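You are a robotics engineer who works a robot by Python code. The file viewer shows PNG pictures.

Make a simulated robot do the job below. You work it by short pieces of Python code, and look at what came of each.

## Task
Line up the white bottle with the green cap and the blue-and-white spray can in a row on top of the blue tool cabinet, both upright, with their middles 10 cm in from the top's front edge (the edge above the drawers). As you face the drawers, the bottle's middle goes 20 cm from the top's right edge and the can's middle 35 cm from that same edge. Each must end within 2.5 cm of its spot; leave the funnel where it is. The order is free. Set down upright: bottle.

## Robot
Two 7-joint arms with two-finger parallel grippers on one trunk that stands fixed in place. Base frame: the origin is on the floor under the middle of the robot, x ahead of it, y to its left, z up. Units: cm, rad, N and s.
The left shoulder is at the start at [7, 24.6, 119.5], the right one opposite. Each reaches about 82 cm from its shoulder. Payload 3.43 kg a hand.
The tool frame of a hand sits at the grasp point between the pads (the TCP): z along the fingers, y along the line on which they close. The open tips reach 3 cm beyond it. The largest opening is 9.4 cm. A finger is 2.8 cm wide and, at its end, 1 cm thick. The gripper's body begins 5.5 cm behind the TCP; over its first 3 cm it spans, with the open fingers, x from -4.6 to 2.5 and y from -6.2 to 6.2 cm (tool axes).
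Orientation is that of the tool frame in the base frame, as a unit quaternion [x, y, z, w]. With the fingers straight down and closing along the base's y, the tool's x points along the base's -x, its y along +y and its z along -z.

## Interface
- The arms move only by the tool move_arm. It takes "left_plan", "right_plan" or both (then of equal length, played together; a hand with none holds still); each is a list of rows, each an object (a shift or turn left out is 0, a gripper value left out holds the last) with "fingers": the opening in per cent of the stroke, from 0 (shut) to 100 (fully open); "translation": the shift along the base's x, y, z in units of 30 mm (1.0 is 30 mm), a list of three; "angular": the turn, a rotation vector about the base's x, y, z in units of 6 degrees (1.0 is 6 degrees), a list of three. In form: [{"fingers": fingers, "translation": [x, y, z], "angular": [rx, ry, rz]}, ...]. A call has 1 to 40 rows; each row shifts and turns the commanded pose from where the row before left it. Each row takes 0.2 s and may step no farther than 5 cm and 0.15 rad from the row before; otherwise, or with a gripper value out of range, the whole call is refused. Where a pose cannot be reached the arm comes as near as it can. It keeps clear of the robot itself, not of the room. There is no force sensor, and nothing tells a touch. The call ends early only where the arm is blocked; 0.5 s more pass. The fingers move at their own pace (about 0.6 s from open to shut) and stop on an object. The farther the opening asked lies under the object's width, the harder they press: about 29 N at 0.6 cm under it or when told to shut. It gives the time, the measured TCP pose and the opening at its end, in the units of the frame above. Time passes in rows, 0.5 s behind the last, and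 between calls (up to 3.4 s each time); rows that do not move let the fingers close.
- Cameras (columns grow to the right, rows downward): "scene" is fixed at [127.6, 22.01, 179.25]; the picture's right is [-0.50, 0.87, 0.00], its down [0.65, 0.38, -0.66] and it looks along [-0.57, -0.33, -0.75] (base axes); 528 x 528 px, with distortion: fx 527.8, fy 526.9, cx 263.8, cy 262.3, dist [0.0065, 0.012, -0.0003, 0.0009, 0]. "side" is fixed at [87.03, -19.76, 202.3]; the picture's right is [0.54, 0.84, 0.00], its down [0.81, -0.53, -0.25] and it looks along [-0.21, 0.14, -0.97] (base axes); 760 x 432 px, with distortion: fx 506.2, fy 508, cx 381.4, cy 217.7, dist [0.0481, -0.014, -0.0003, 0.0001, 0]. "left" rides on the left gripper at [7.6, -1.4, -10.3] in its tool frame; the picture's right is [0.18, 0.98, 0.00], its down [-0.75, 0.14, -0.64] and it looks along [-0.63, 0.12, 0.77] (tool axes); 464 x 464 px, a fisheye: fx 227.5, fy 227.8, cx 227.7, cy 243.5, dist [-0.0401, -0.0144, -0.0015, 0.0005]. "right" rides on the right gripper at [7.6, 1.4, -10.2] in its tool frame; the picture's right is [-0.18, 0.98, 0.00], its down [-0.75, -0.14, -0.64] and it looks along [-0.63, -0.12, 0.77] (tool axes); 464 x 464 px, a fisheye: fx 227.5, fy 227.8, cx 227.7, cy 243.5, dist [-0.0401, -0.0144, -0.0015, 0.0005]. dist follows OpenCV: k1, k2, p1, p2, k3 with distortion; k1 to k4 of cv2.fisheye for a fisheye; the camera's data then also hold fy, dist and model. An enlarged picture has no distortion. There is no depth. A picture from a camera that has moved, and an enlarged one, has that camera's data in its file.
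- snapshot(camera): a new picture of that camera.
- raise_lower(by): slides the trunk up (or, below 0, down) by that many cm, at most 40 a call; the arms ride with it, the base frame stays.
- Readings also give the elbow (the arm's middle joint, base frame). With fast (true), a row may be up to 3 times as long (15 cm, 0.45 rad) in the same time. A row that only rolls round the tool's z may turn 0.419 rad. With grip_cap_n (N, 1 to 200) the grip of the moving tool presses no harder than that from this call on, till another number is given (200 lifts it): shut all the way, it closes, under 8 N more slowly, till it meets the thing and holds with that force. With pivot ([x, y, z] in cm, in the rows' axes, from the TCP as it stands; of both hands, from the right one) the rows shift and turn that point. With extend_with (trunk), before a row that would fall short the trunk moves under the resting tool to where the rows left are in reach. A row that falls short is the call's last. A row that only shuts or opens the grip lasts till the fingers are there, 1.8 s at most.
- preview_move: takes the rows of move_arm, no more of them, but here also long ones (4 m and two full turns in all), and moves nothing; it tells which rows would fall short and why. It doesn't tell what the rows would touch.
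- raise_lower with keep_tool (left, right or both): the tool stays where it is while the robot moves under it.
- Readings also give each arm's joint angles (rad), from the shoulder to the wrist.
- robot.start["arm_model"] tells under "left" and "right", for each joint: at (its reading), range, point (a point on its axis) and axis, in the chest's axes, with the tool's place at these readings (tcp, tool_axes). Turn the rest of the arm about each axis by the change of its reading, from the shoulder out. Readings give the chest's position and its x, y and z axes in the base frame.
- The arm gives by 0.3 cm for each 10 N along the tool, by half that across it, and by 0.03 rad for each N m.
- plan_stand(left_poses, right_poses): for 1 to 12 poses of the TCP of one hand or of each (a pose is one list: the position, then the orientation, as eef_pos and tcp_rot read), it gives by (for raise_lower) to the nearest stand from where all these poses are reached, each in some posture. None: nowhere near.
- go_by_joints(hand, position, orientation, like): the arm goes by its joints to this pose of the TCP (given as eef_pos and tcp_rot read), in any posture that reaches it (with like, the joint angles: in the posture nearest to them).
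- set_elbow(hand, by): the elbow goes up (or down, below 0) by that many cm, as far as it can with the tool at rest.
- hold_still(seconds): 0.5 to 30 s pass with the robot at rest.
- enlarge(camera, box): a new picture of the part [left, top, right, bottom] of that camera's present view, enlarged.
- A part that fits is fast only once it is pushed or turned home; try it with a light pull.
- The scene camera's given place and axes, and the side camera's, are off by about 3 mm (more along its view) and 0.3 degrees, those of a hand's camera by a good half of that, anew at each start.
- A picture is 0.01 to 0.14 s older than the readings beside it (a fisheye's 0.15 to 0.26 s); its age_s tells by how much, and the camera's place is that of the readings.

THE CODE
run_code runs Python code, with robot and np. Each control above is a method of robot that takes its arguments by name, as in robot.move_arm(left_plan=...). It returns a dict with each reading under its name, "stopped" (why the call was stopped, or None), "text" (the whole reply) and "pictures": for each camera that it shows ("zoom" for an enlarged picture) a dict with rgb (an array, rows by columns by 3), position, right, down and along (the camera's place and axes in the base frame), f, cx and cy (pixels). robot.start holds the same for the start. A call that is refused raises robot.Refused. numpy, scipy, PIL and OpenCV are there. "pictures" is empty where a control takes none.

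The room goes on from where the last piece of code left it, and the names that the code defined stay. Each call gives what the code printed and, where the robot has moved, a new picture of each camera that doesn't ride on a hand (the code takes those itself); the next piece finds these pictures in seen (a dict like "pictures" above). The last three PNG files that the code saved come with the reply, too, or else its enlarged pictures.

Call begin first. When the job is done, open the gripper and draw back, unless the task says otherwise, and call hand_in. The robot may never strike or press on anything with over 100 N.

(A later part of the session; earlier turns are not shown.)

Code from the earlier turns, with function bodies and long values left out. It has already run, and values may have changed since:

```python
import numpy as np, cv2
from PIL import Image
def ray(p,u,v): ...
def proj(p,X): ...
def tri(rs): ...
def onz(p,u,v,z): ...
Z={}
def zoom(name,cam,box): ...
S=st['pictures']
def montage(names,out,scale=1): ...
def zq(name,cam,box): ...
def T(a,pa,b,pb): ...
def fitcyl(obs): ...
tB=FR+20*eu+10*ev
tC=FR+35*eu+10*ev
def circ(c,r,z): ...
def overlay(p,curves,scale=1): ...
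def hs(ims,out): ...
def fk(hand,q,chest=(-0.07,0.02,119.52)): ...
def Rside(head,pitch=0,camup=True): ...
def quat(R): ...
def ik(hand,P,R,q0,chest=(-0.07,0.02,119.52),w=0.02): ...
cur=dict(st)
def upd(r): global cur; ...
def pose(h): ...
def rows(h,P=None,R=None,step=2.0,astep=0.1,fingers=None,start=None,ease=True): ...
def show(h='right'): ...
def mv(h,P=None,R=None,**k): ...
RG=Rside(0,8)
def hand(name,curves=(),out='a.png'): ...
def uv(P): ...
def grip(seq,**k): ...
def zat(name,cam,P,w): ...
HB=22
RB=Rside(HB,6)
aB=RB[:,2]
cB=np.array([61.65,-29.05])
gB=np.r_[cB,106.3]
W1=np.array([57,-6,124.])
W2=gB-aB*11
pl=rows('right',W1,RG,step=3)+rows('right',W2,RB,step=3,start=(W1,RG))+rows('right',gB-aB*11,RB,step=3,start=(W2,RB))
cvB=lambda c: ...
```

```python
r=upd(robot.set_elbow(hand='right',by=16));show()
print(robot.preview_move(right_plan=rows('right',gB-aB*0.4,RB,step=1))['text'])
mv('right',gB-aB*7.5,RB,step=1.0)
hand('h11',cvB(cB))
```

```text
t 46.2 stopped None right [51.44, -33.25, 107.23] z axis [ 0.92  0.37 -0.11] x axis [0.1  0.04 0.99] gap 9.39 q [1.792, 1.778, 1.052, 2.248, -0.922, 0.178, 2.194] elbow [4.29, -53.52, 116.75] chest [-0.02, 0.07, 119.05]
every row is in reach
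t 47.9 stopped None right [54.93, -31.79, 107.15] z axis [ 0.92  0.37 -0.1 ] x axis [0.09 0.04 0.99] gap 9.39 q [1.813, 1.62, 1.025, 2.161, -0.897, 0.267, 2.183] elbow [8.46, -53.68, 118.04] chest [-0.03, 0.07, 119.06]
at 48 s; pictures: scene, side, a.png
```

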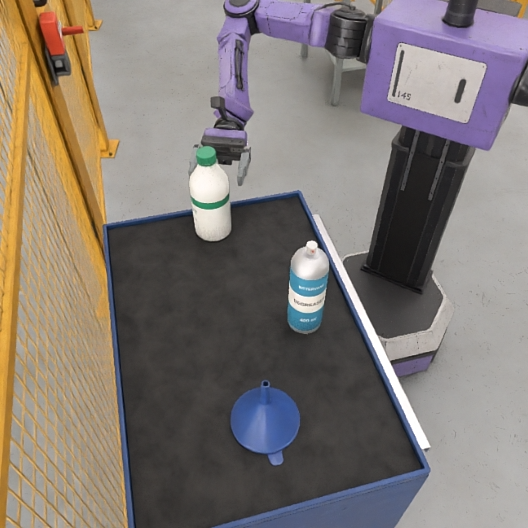

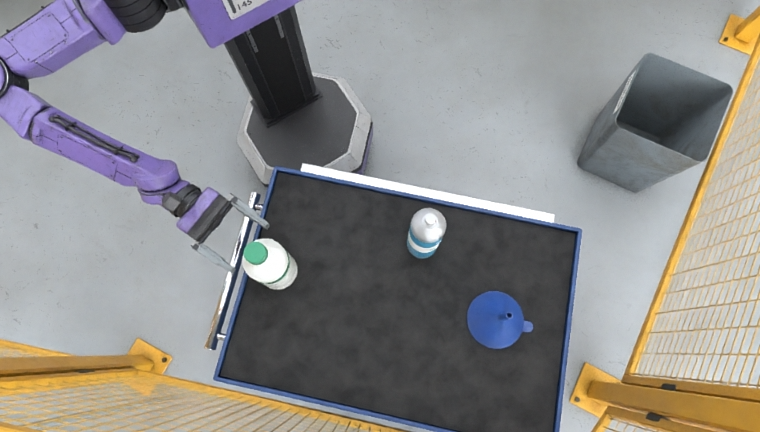

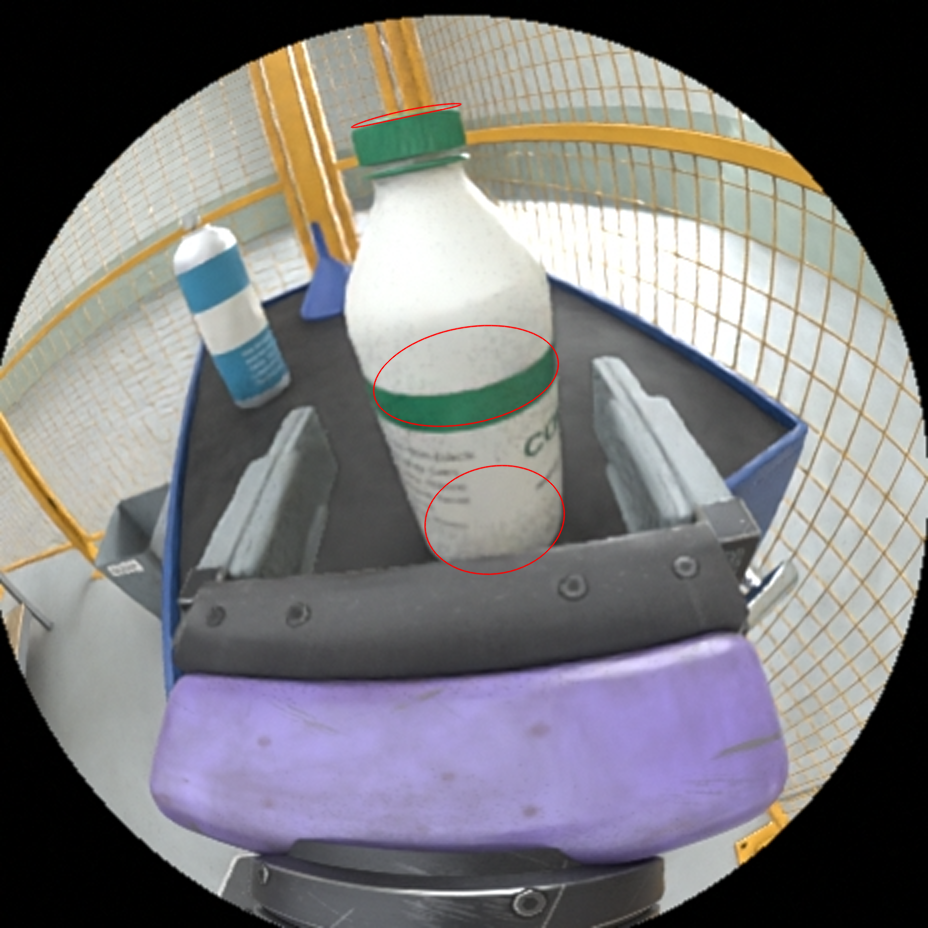

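```python
lat=np.array([-np.sin(np.radians(HB)),np.cos(np.radians(HB)),0])
gB=np.r_[cB,106.3]+0.05*lat
mv('right',gB-aB*4,RB,step=0.8)
e=pose('right')[0]-gB;print('lateral',e@lat)
hand('h12',cvB(cB))
```

```text
t 49.7 stopped None right [57.79, -30.55, 106.68] z axis [ 0.92  0.37 -0.1 ] x axis [0.1  0.04 0.99] gap 9.39 q [1.81, 1.484, 1.011, 2.073, -0.913, 0.335, 2.218] elbow [11.99, -53.31, 118.74] chest [-0.01, 0.07, 119.05]
lateral 0.005205668735239693
at 50 s; pictures: scene, side, a.png
```

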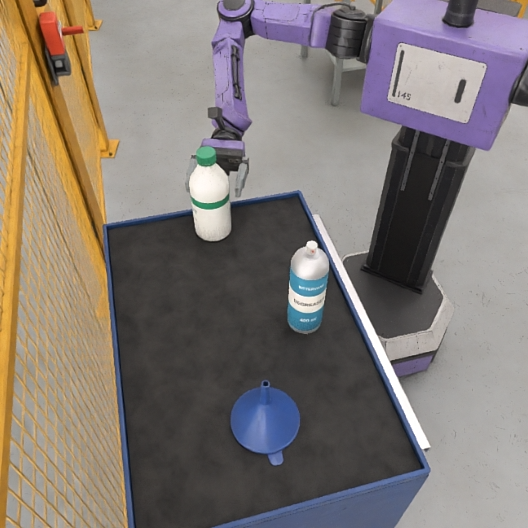

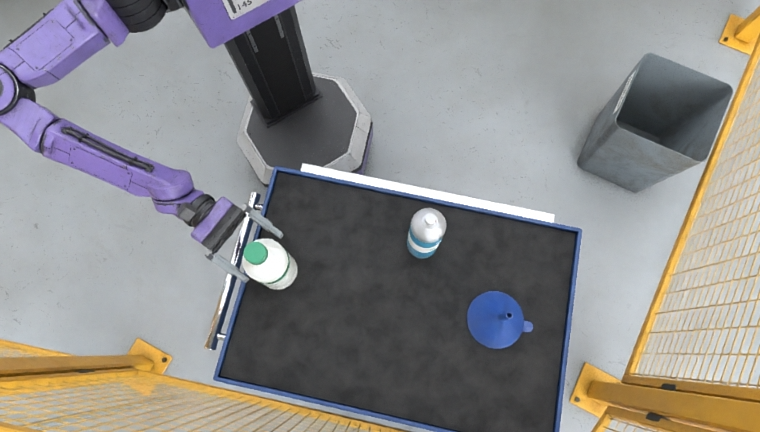

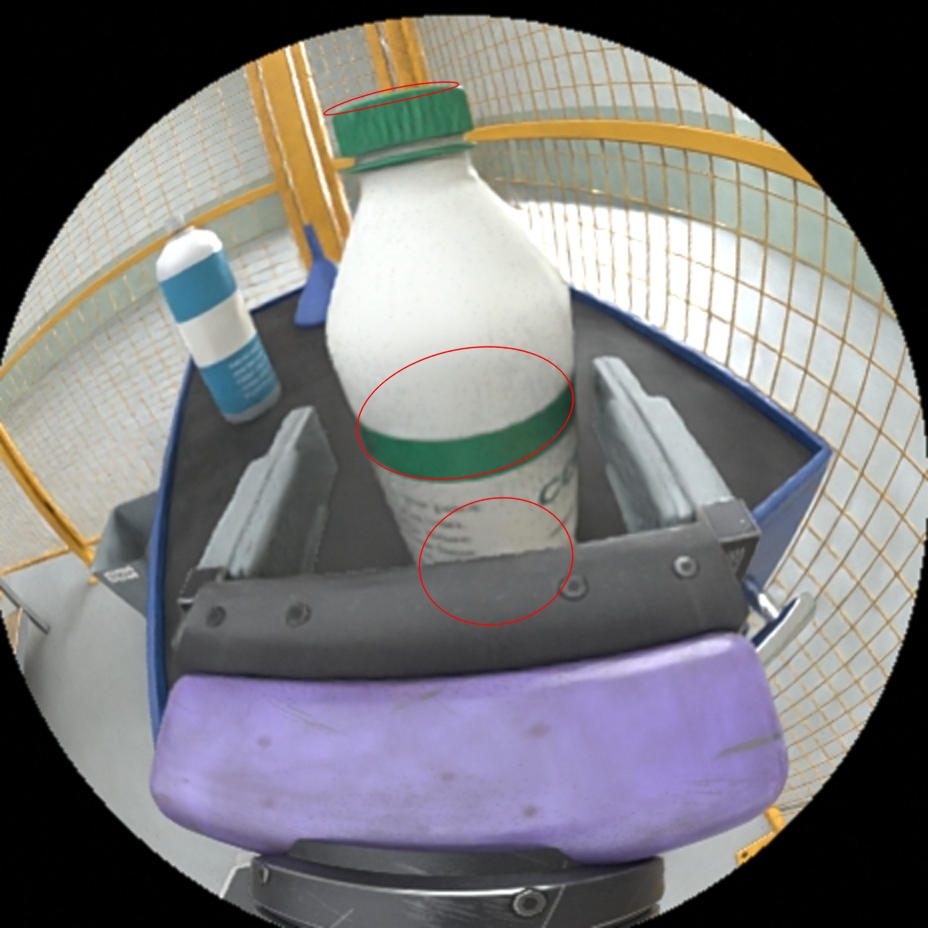

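```python
mv('right',gB-aB*0.3-0.05*lat,RB,step=0.8)
e=pose('right')[0]-gB;print('lateral',e@lat,'along',e@aB)
hand('h13',cvB(cB))
zat('dB','side',[*cB,107],140);Image.fromarray(Z['dB']['rgb']).save('b.png')
```

```text
t 51.8 stopped None right [61.48, -29.09, 106.48] z axis [ 0.92  0.38 -0.11] x axis [0.1  0.04 0.99] gap 9.39 q [1.794, 1.332, 1.023, 1.951, -0.915, 0.36, 2.276] elbow [16.52, -52.02, 119.68] chest [-0.03, 0.07, 119.05]
lateral -0.02340423330196444 along -0.19047509130800344
dB (434, 760, 3) 2769.1
at 52 s; pictures: scene, side, a.png, b.png
```

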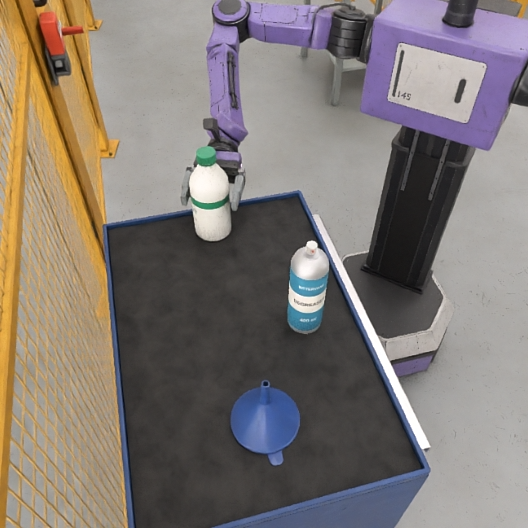

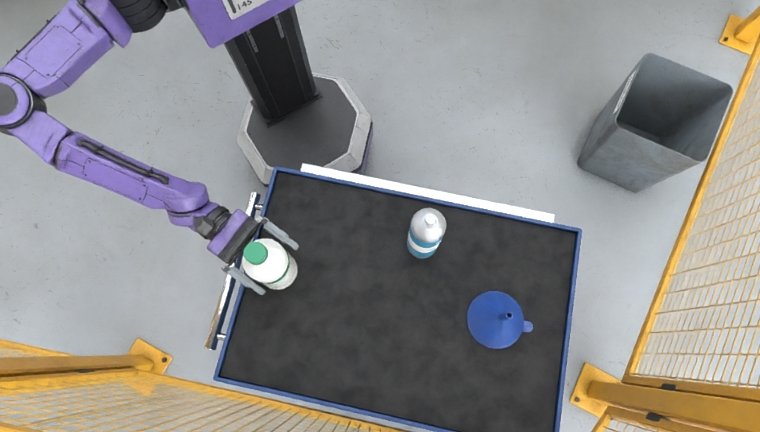

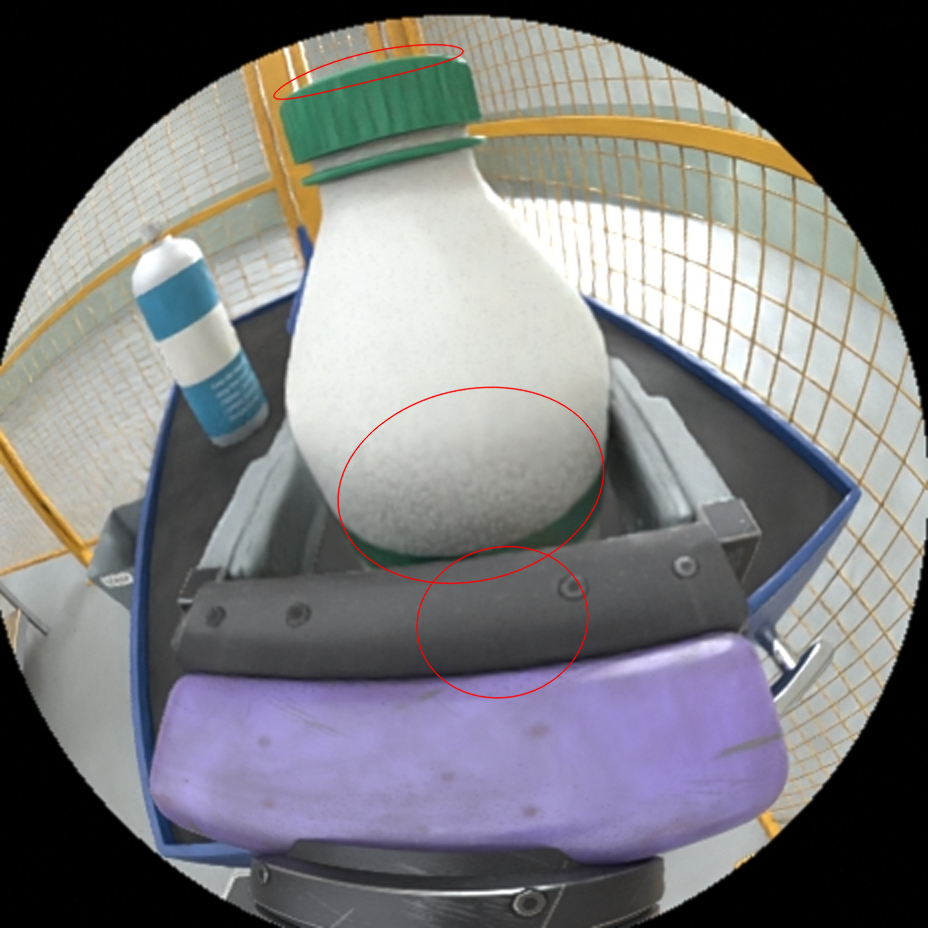

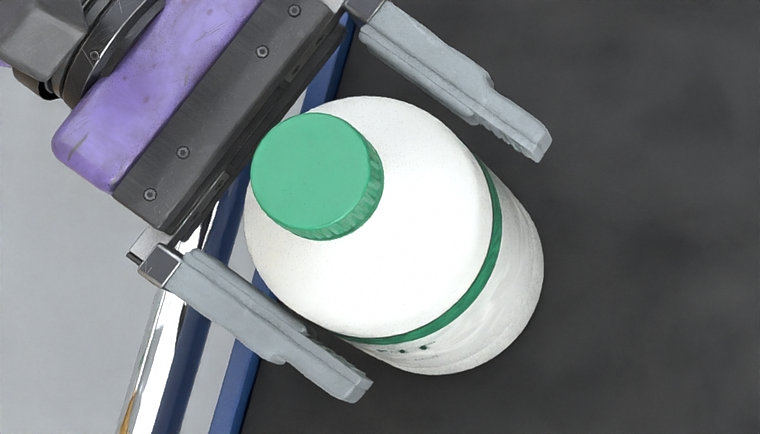

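```python
grip([93,87,80,60,0,0])
pgB=pose('right')[0].copy();RgB=pose('right')[1].copy()
hand('h14',[],'a.png')
if 7.4<cur['right_finger_gap']<8.8:
    mv('right',pgB+[0,0,1.8],RB,step=0.5)
    hand('h15',[],'b.png')
```

```text
t 53.3 stopped None right [61.4, -29.08, 106.4] z axis [ 0.92  0.38 -0.11] x axis [0.1  0.04 0.99] gap 8.39 q [1.789, 1.332, 1.025, 1.95, -0.92, 0.361, 2.283] elbow [16.66, -52.03, 119.63] chest [-0.03, 0.05, 119.06]
t 55.8 stopped None right [61.43, -29.3, 108.11] z axis [ 0.92  0.37 -0.1 ] x axis [0.1  0.04 0.99] gap 8.39 q [1.855, 1.344, 0.998, 1.972, -0.806, 0.346, 2.196] elbow [15.95, -52.23, 119.72] chest [0.08, -0.17, 119.05]
at 56 s; pictures: scene, side, a.png, b.png
```

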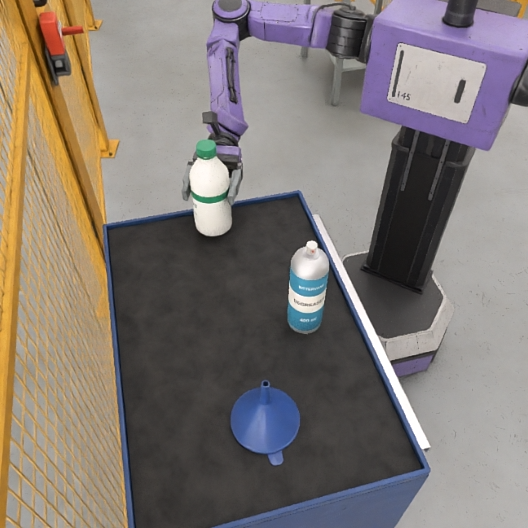

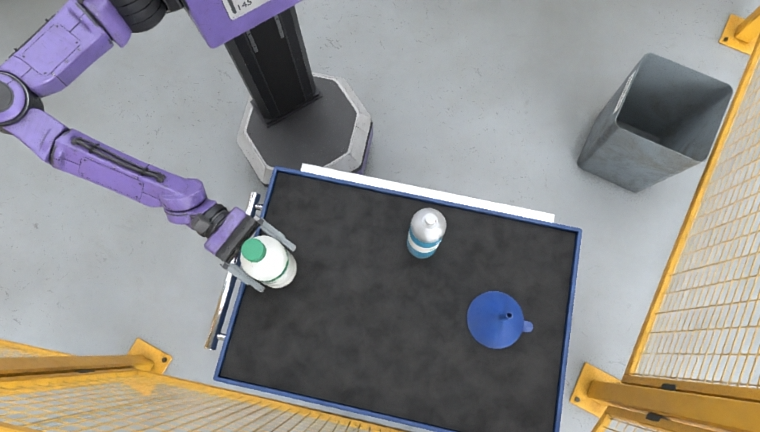

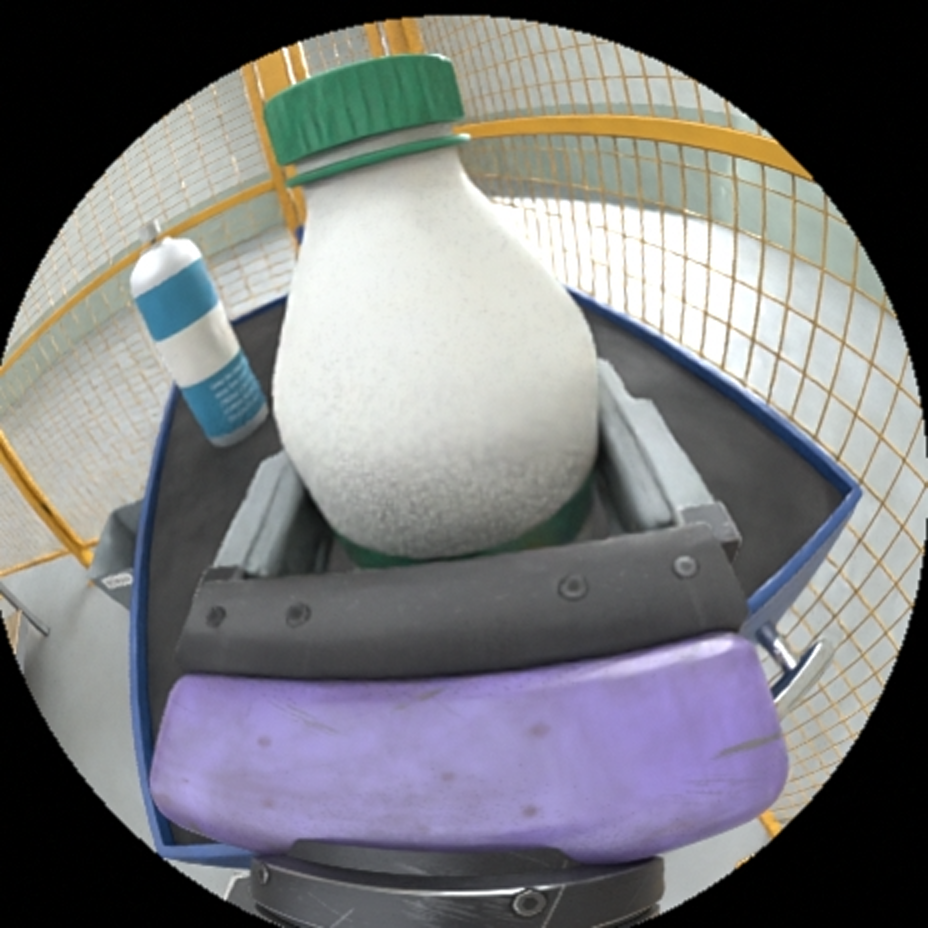

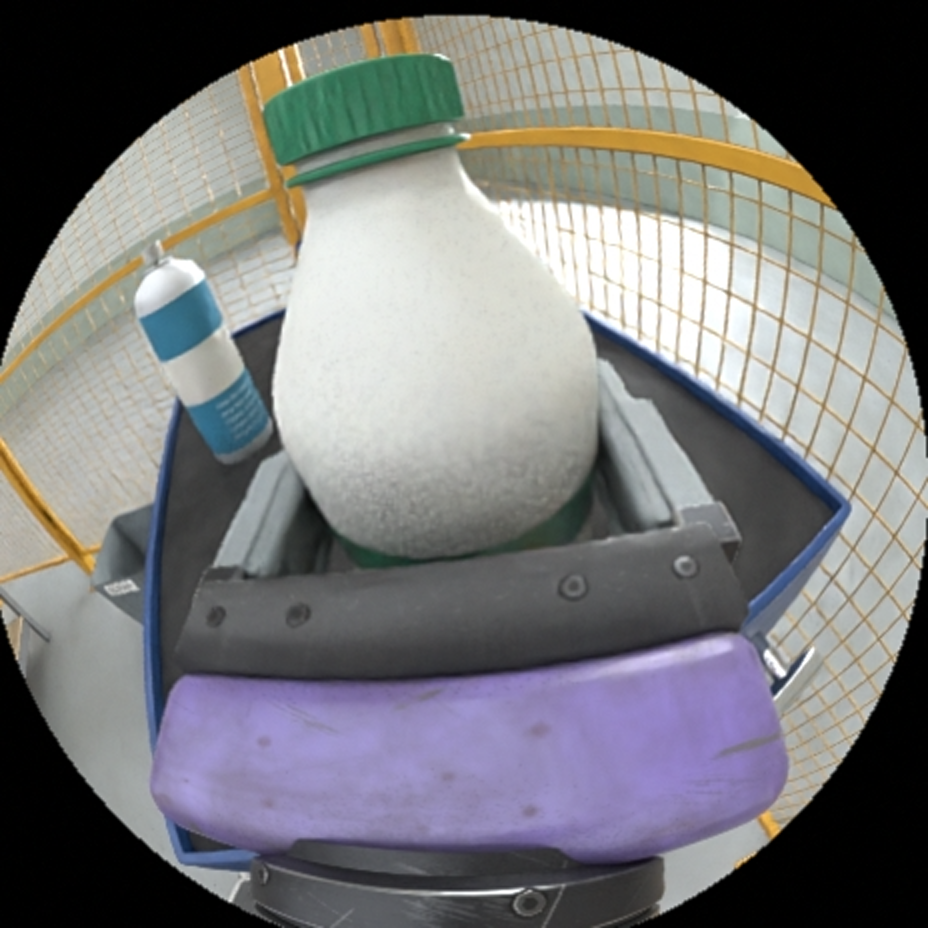

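```python
ptB=np.r_[tB-(cB-pgB[:2]),pgB[2]]
print(ptB,robot.preview_move(right_plan=rows('right',ptB+[0,0,2.5],RB,step=1.3))['text'])
mv('right',pose('right')[0]+[0,0.5,1.0],RB,step=0.6)
mv('right',ptB+[0,0,2.6],RB,step=1.3)
hand('h16',[],'a.png')
zat('sB','scene',[*tB,108],120);zat('dB','side',[*tB,108],140)
dz=pose('right')[0][2]-pgB[2]
hs([overlay(Z[n],[c+[0,0,dz] for c in cvB(tB)]) for n in ['sB','dB']],'b.png')
```

```text
[ 62.17 -11.13 106.4 ] every row is in reach
t 57.2 stopped None right [61.43, -28.59, 109.15] z axis [ 0.92  0.37 -0.1 ] x axis [0.1  0.04 0.99] gap 8.39 q [1.918, 1.339, 0.965, 1.99, -0.703, 0.347, 2.107] elbow [16.04, -52.41, 120.63] chest [0.08, -0.18, 119.05]
t 60.9 stopped None right [62.12, -11.17, 109.03] z axis [ 0.92  0.37 -0.11] x axis [0.1  0.04 0.99] gap 8.39 q [1.906, 0.817, 0.96, 1.998, -0.475, 0.88, 1.843] elbow [28.08, -44.21, 124.4] chest [0.09, -0.13, 119.05]
sB (528, 528, 3) 2319.0
dB (434, 760, 3) 2751.8
at 61 s; pictures: scene, side, a.png, b.png
```

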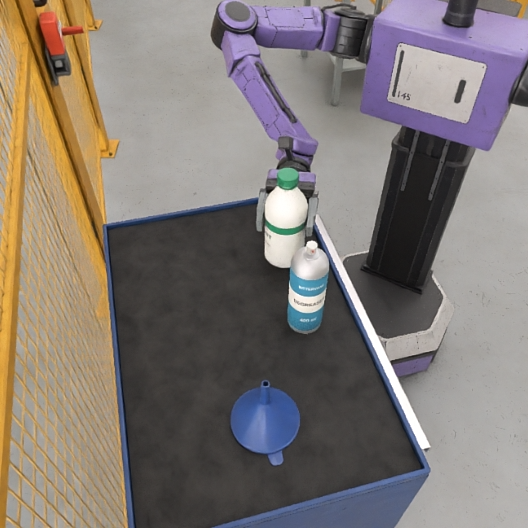

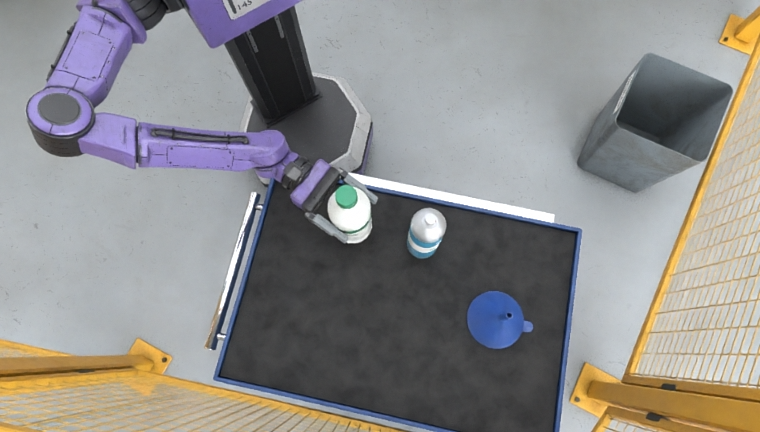

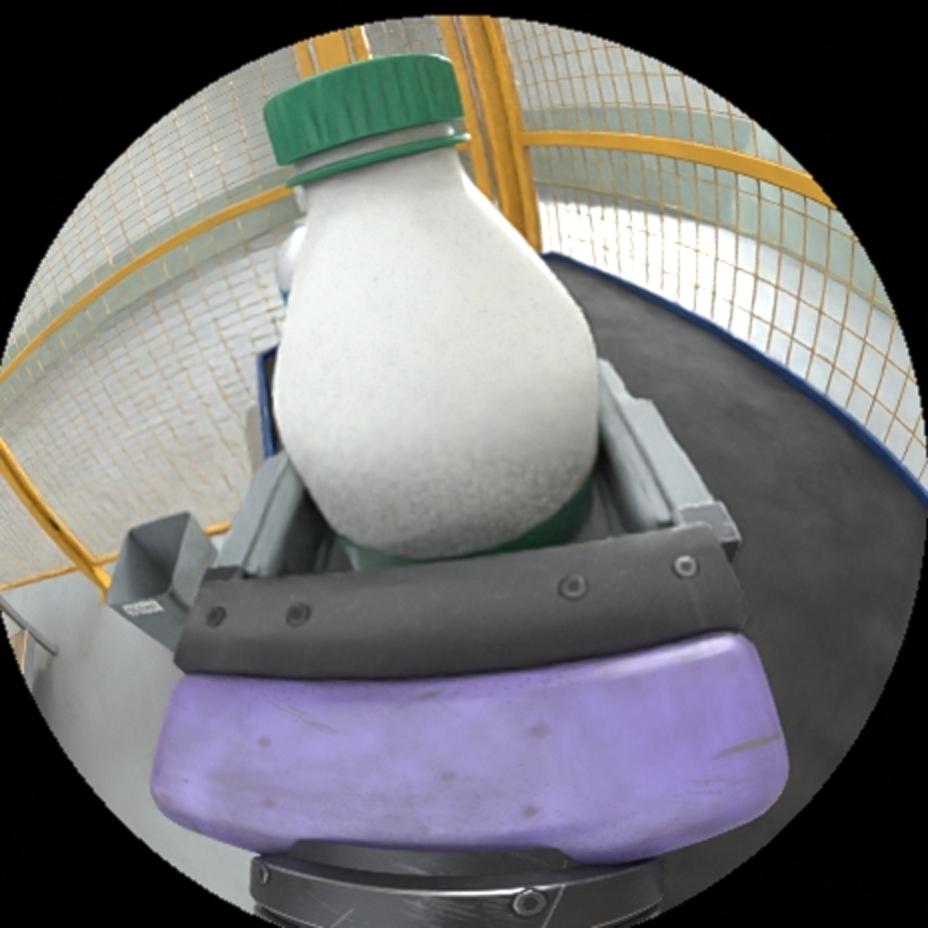

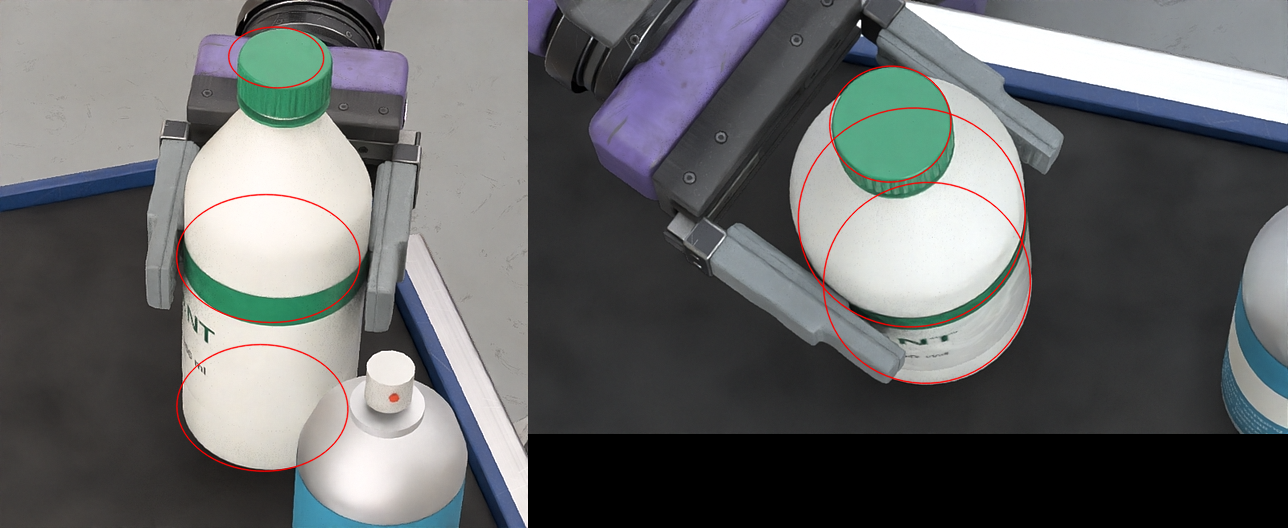

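```python
mv('right',ptB+[0.1,-0.1,0.6],RB,step=0.5)
dz=pgB[2]-0.2-pose('right')[0][2];print(dz)
upd(robot.move_arm(right_plan=[{'translation':[0,0,dz/4/3]}]*4+[{}]));show()
hand('h17',[],'a.png')
```

```text
t 63.1 stopped None right [62.46, -11.15, 106.98] z axis [ 0.92  0.38 -0.1 ] x axis [0.09 0.04 0.99] gap 8.39 q [1.841, 0.808, 0.967, 1.969, -0.559, 0.887, 1.887] elbow [28.29, -43.93, 123.15] chest [0.08, -0.14, 119.05]
-0.7800000000000011
t 64.2 stopped None right [62.38, -11.04, 106.44] z axis [ 0.92  0.38 -0.1 ] x axis [0.09 0.04 0.99] gap 8.39 q [1.826, 0.805, 0.965, 1.963, -0.579, 0.894, 1.894] elbow [28.33, -43.79, 122.93] chest [-0.01, -0.12, 118.98]
at 64 s; pictures: scene, side, a.png
```

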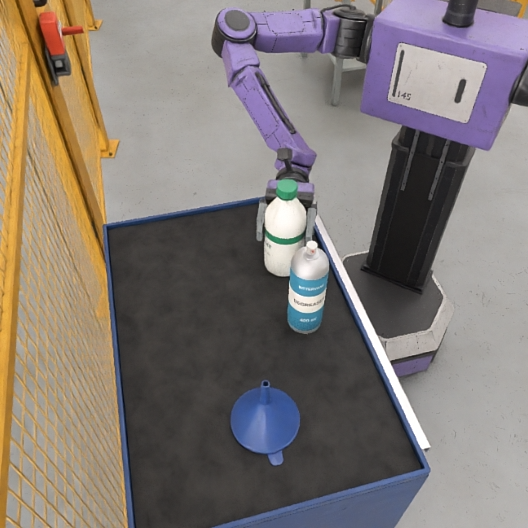

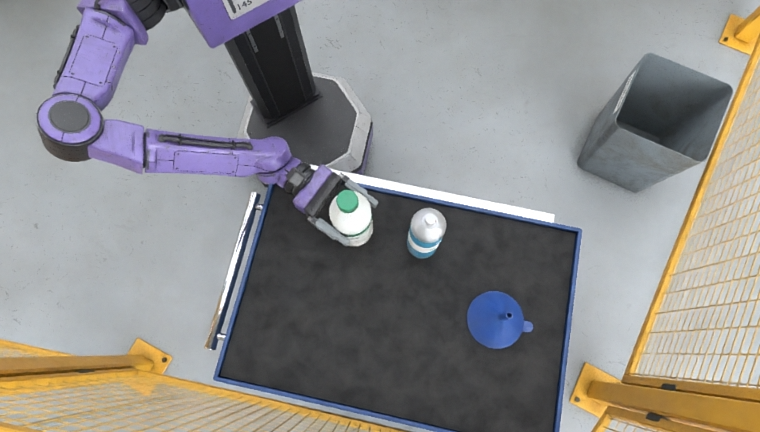

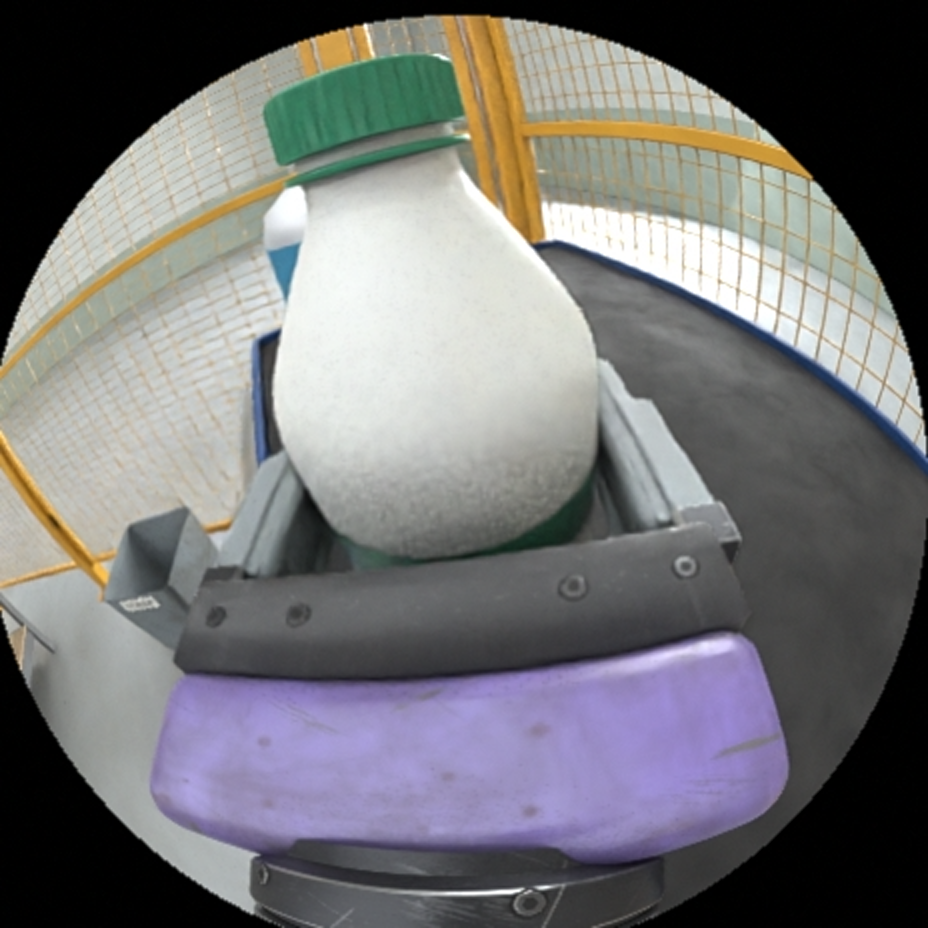

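```python
grip([82,87,91,95,100,100])
hand('h18',cvB(tB),'a.png')
zat('dB','side',[*tB,108],140);Image.fromarray(Z['dB']['rgb']).save('b.png')
```

```text
t 66.6 stopped None right [62.3, -11.15, 106.11] z axis [ 0.92  0.38 -0.1 ] x axis [0.09 0.04 0.99] gap 9.41 q [1.82, 0.805, 0.965, 1.96, -0.585, 0.892, 1.897] elbow [28.68, -43.7, 122.96] chest [-0.01, -0.11, 118.96]
dB (434, 760, 3) 2751.8
at 67 s; pictures: scene, side, a.png, b.png
```

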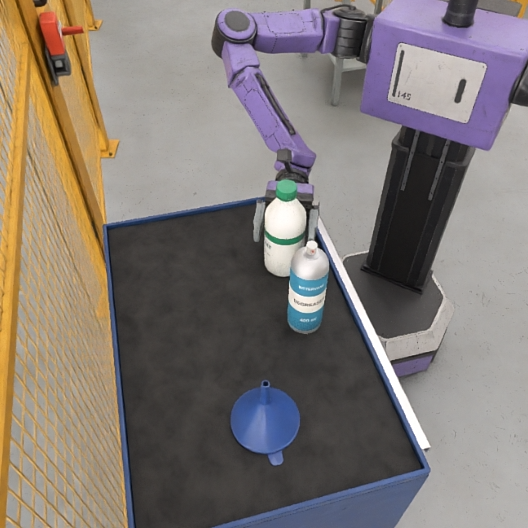

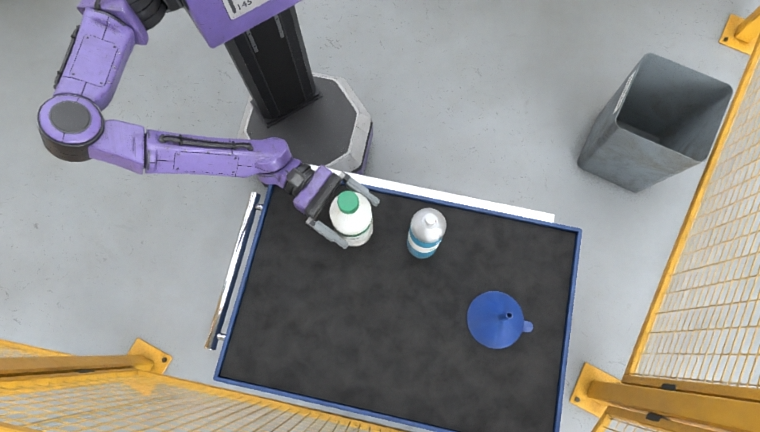

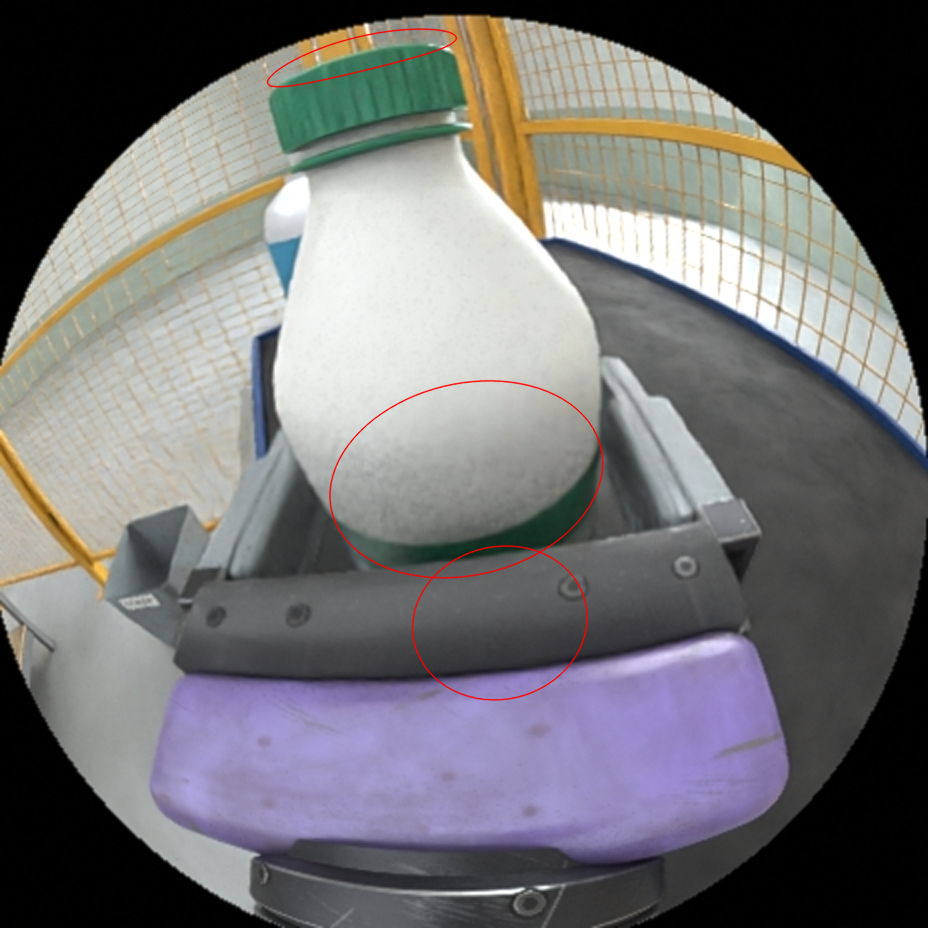

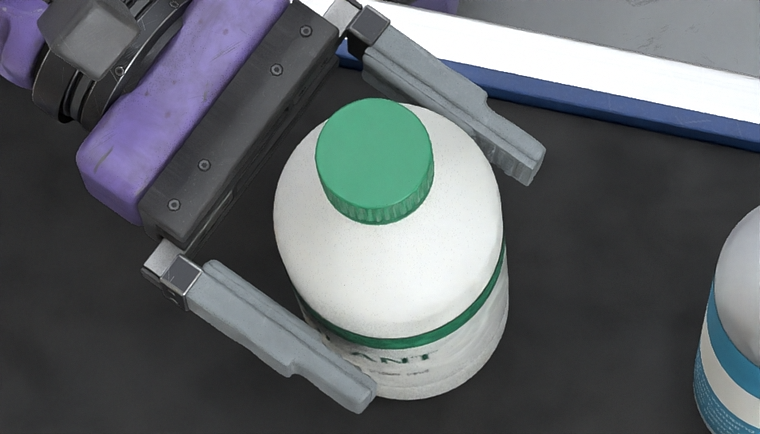

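```python
p,R=pose('right')
pl=rows('right',p-R[:,2]*9,None,step=0.8)
print(robot.preview_move(right_plan=pl)['text'])
upd(robot.move_arm(right_plan=pl));show()
hand('h19',cvB(tB),'a.png')
```

```text
every row is in reach
t 70.0 stopped None right [54.14, -14.59, 107.03] z axis [ 0.92  0.38 -0.1 ] x axis [0.09 0.04 0.99] gap 9.41 q [1.906, 1.08, 0.874, 2.29, -0.649, 0.958, 1.772] elbow [22.61, -48.79, 122.34] chest [-0.0, -0.11, 118.96]
at 70 s; pictures: scene, side, a.png
```

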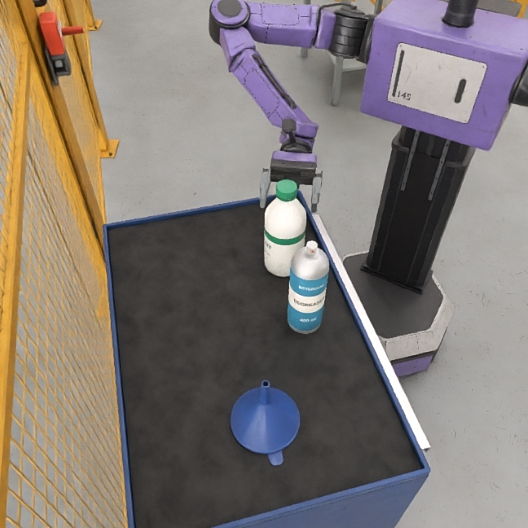

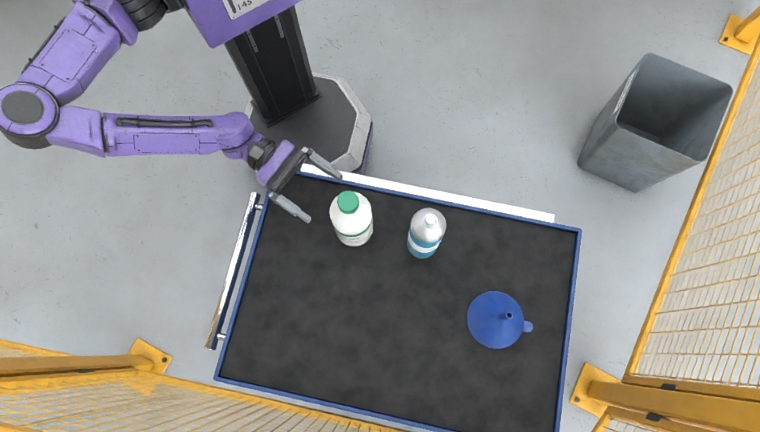

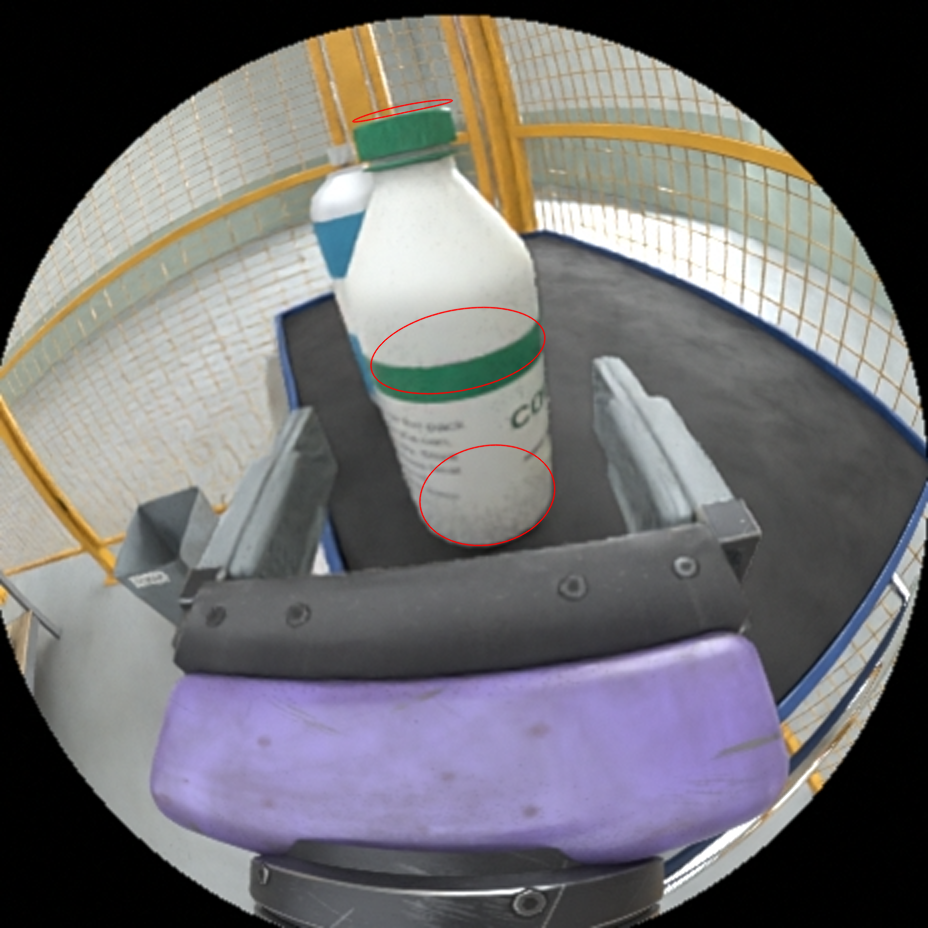

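```python
p,R=pose('right')
A=np.array([52.3,-15.4,116]);B=np.array([50,-27,130])
print(robot.preview_move(right_plan=rows('right',A,None,step=2)+rows('right',B,None,step=2.5,start=(A,R)))['text'])
mv('right',A,None,step=2);mv('right',B,None,step=2.5)
upd(robot.hold_still(seconds=3))
mid=(tB+tC)/2
zat('sF','scene',[*mid,107],176);zat('dF','side',[*mid,107],200)
montage(['sF','dF'],'b.png')
now=robot.snapshot(camera='side')['pictures']['side']
def bluecen(im):
    c=im[280:360,455:545].astype(int);m=(c[...,2]-c[...,0])>50
    y,x=np.nonzero(m);return x.mean().round(2),y.mean().round(2),m.sum()
print('funnel then/now',bluecen(S['side']['rgb']),bluecen(now['rgb']))
```

```text
every row is in reach
t 72.0 stopped None right [52.37, -15.5, 116.07] z axis [ 0.92  0.38 -0.1 ] x axis [0.09 0.04 0.99] gap 9.41 q [2.204, 1.213, 0.885, 2.421, -0.23, 0.853, 1.55] elbow [17.92, -50.91, 124.96] chest [-0.01, -0.12, 118.96]
t 74.5 stopped None right [49.95, -26.8, 130.0] z axis [ 0.92  0.38 -0.1 ] x axis [0.09 0.04 0.99] gap 9.41 q [2.653, 1.637, 0.969, 2.34, 0.974, 0.716, 0.475] elbow [8.7, -54.05, 118.66] chest [-0.02, -0.12, 118.96]
sF (528, 528, 3) 1581.0
dF (434, 760, 3) 1926.9
funnel then/now (np.float64(41.23), np.float64(39.61), np.int64(2646)) (np.float64(41.16), np.float64(39.62), np.int64(2651))
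at 78 s; pictures: scene, side, b.png
```

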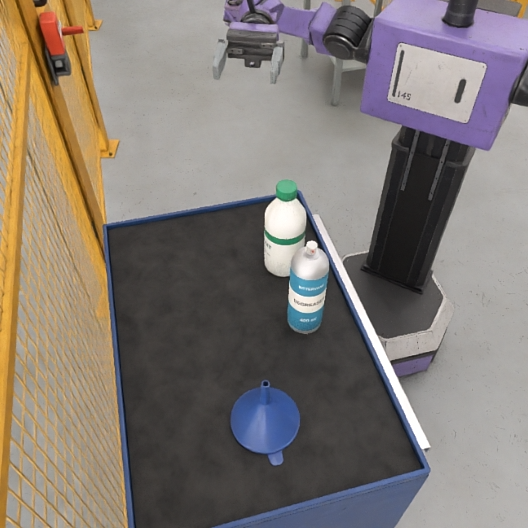

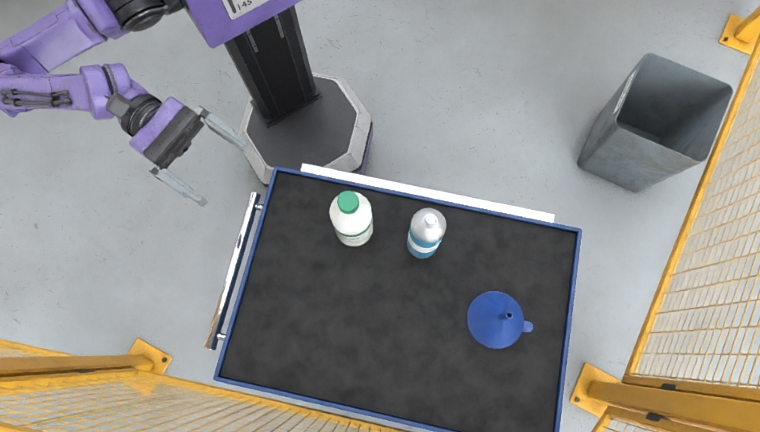

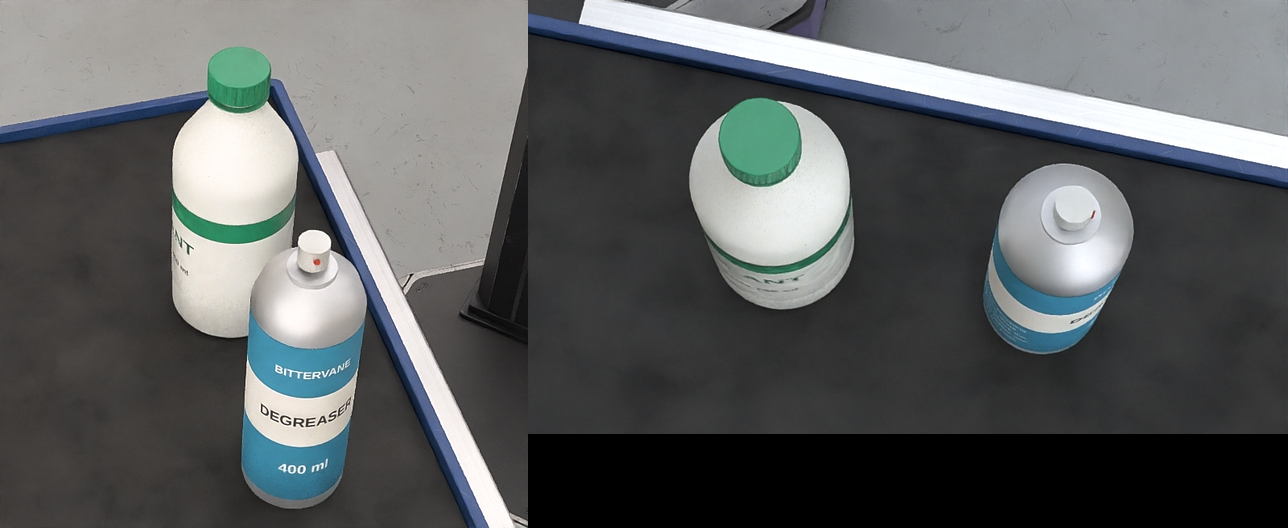

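```python
for n,a,b in [('bottle',(239.5,67),(759.5-528,136.5)),('can',(314.5,242),(1075-528,204))]:
    X,e=T('sF',a,'dF',b);print(n,X,e,'from right edge, from front edge:',uv(X))
```

```text
bottle [ 62.54 -10.89 116.96] [0.17, 0.17] from right edge, from front edge: [20.23  9.94]
can [ 73.15  -0.51 116.97] [0.1, 0.1] from right edge, from front edge: [35.07 10.05]
at 78 s; pictures: none, as the robot has not moved
```

Request:
hand_in()

```text
Handed in.
```

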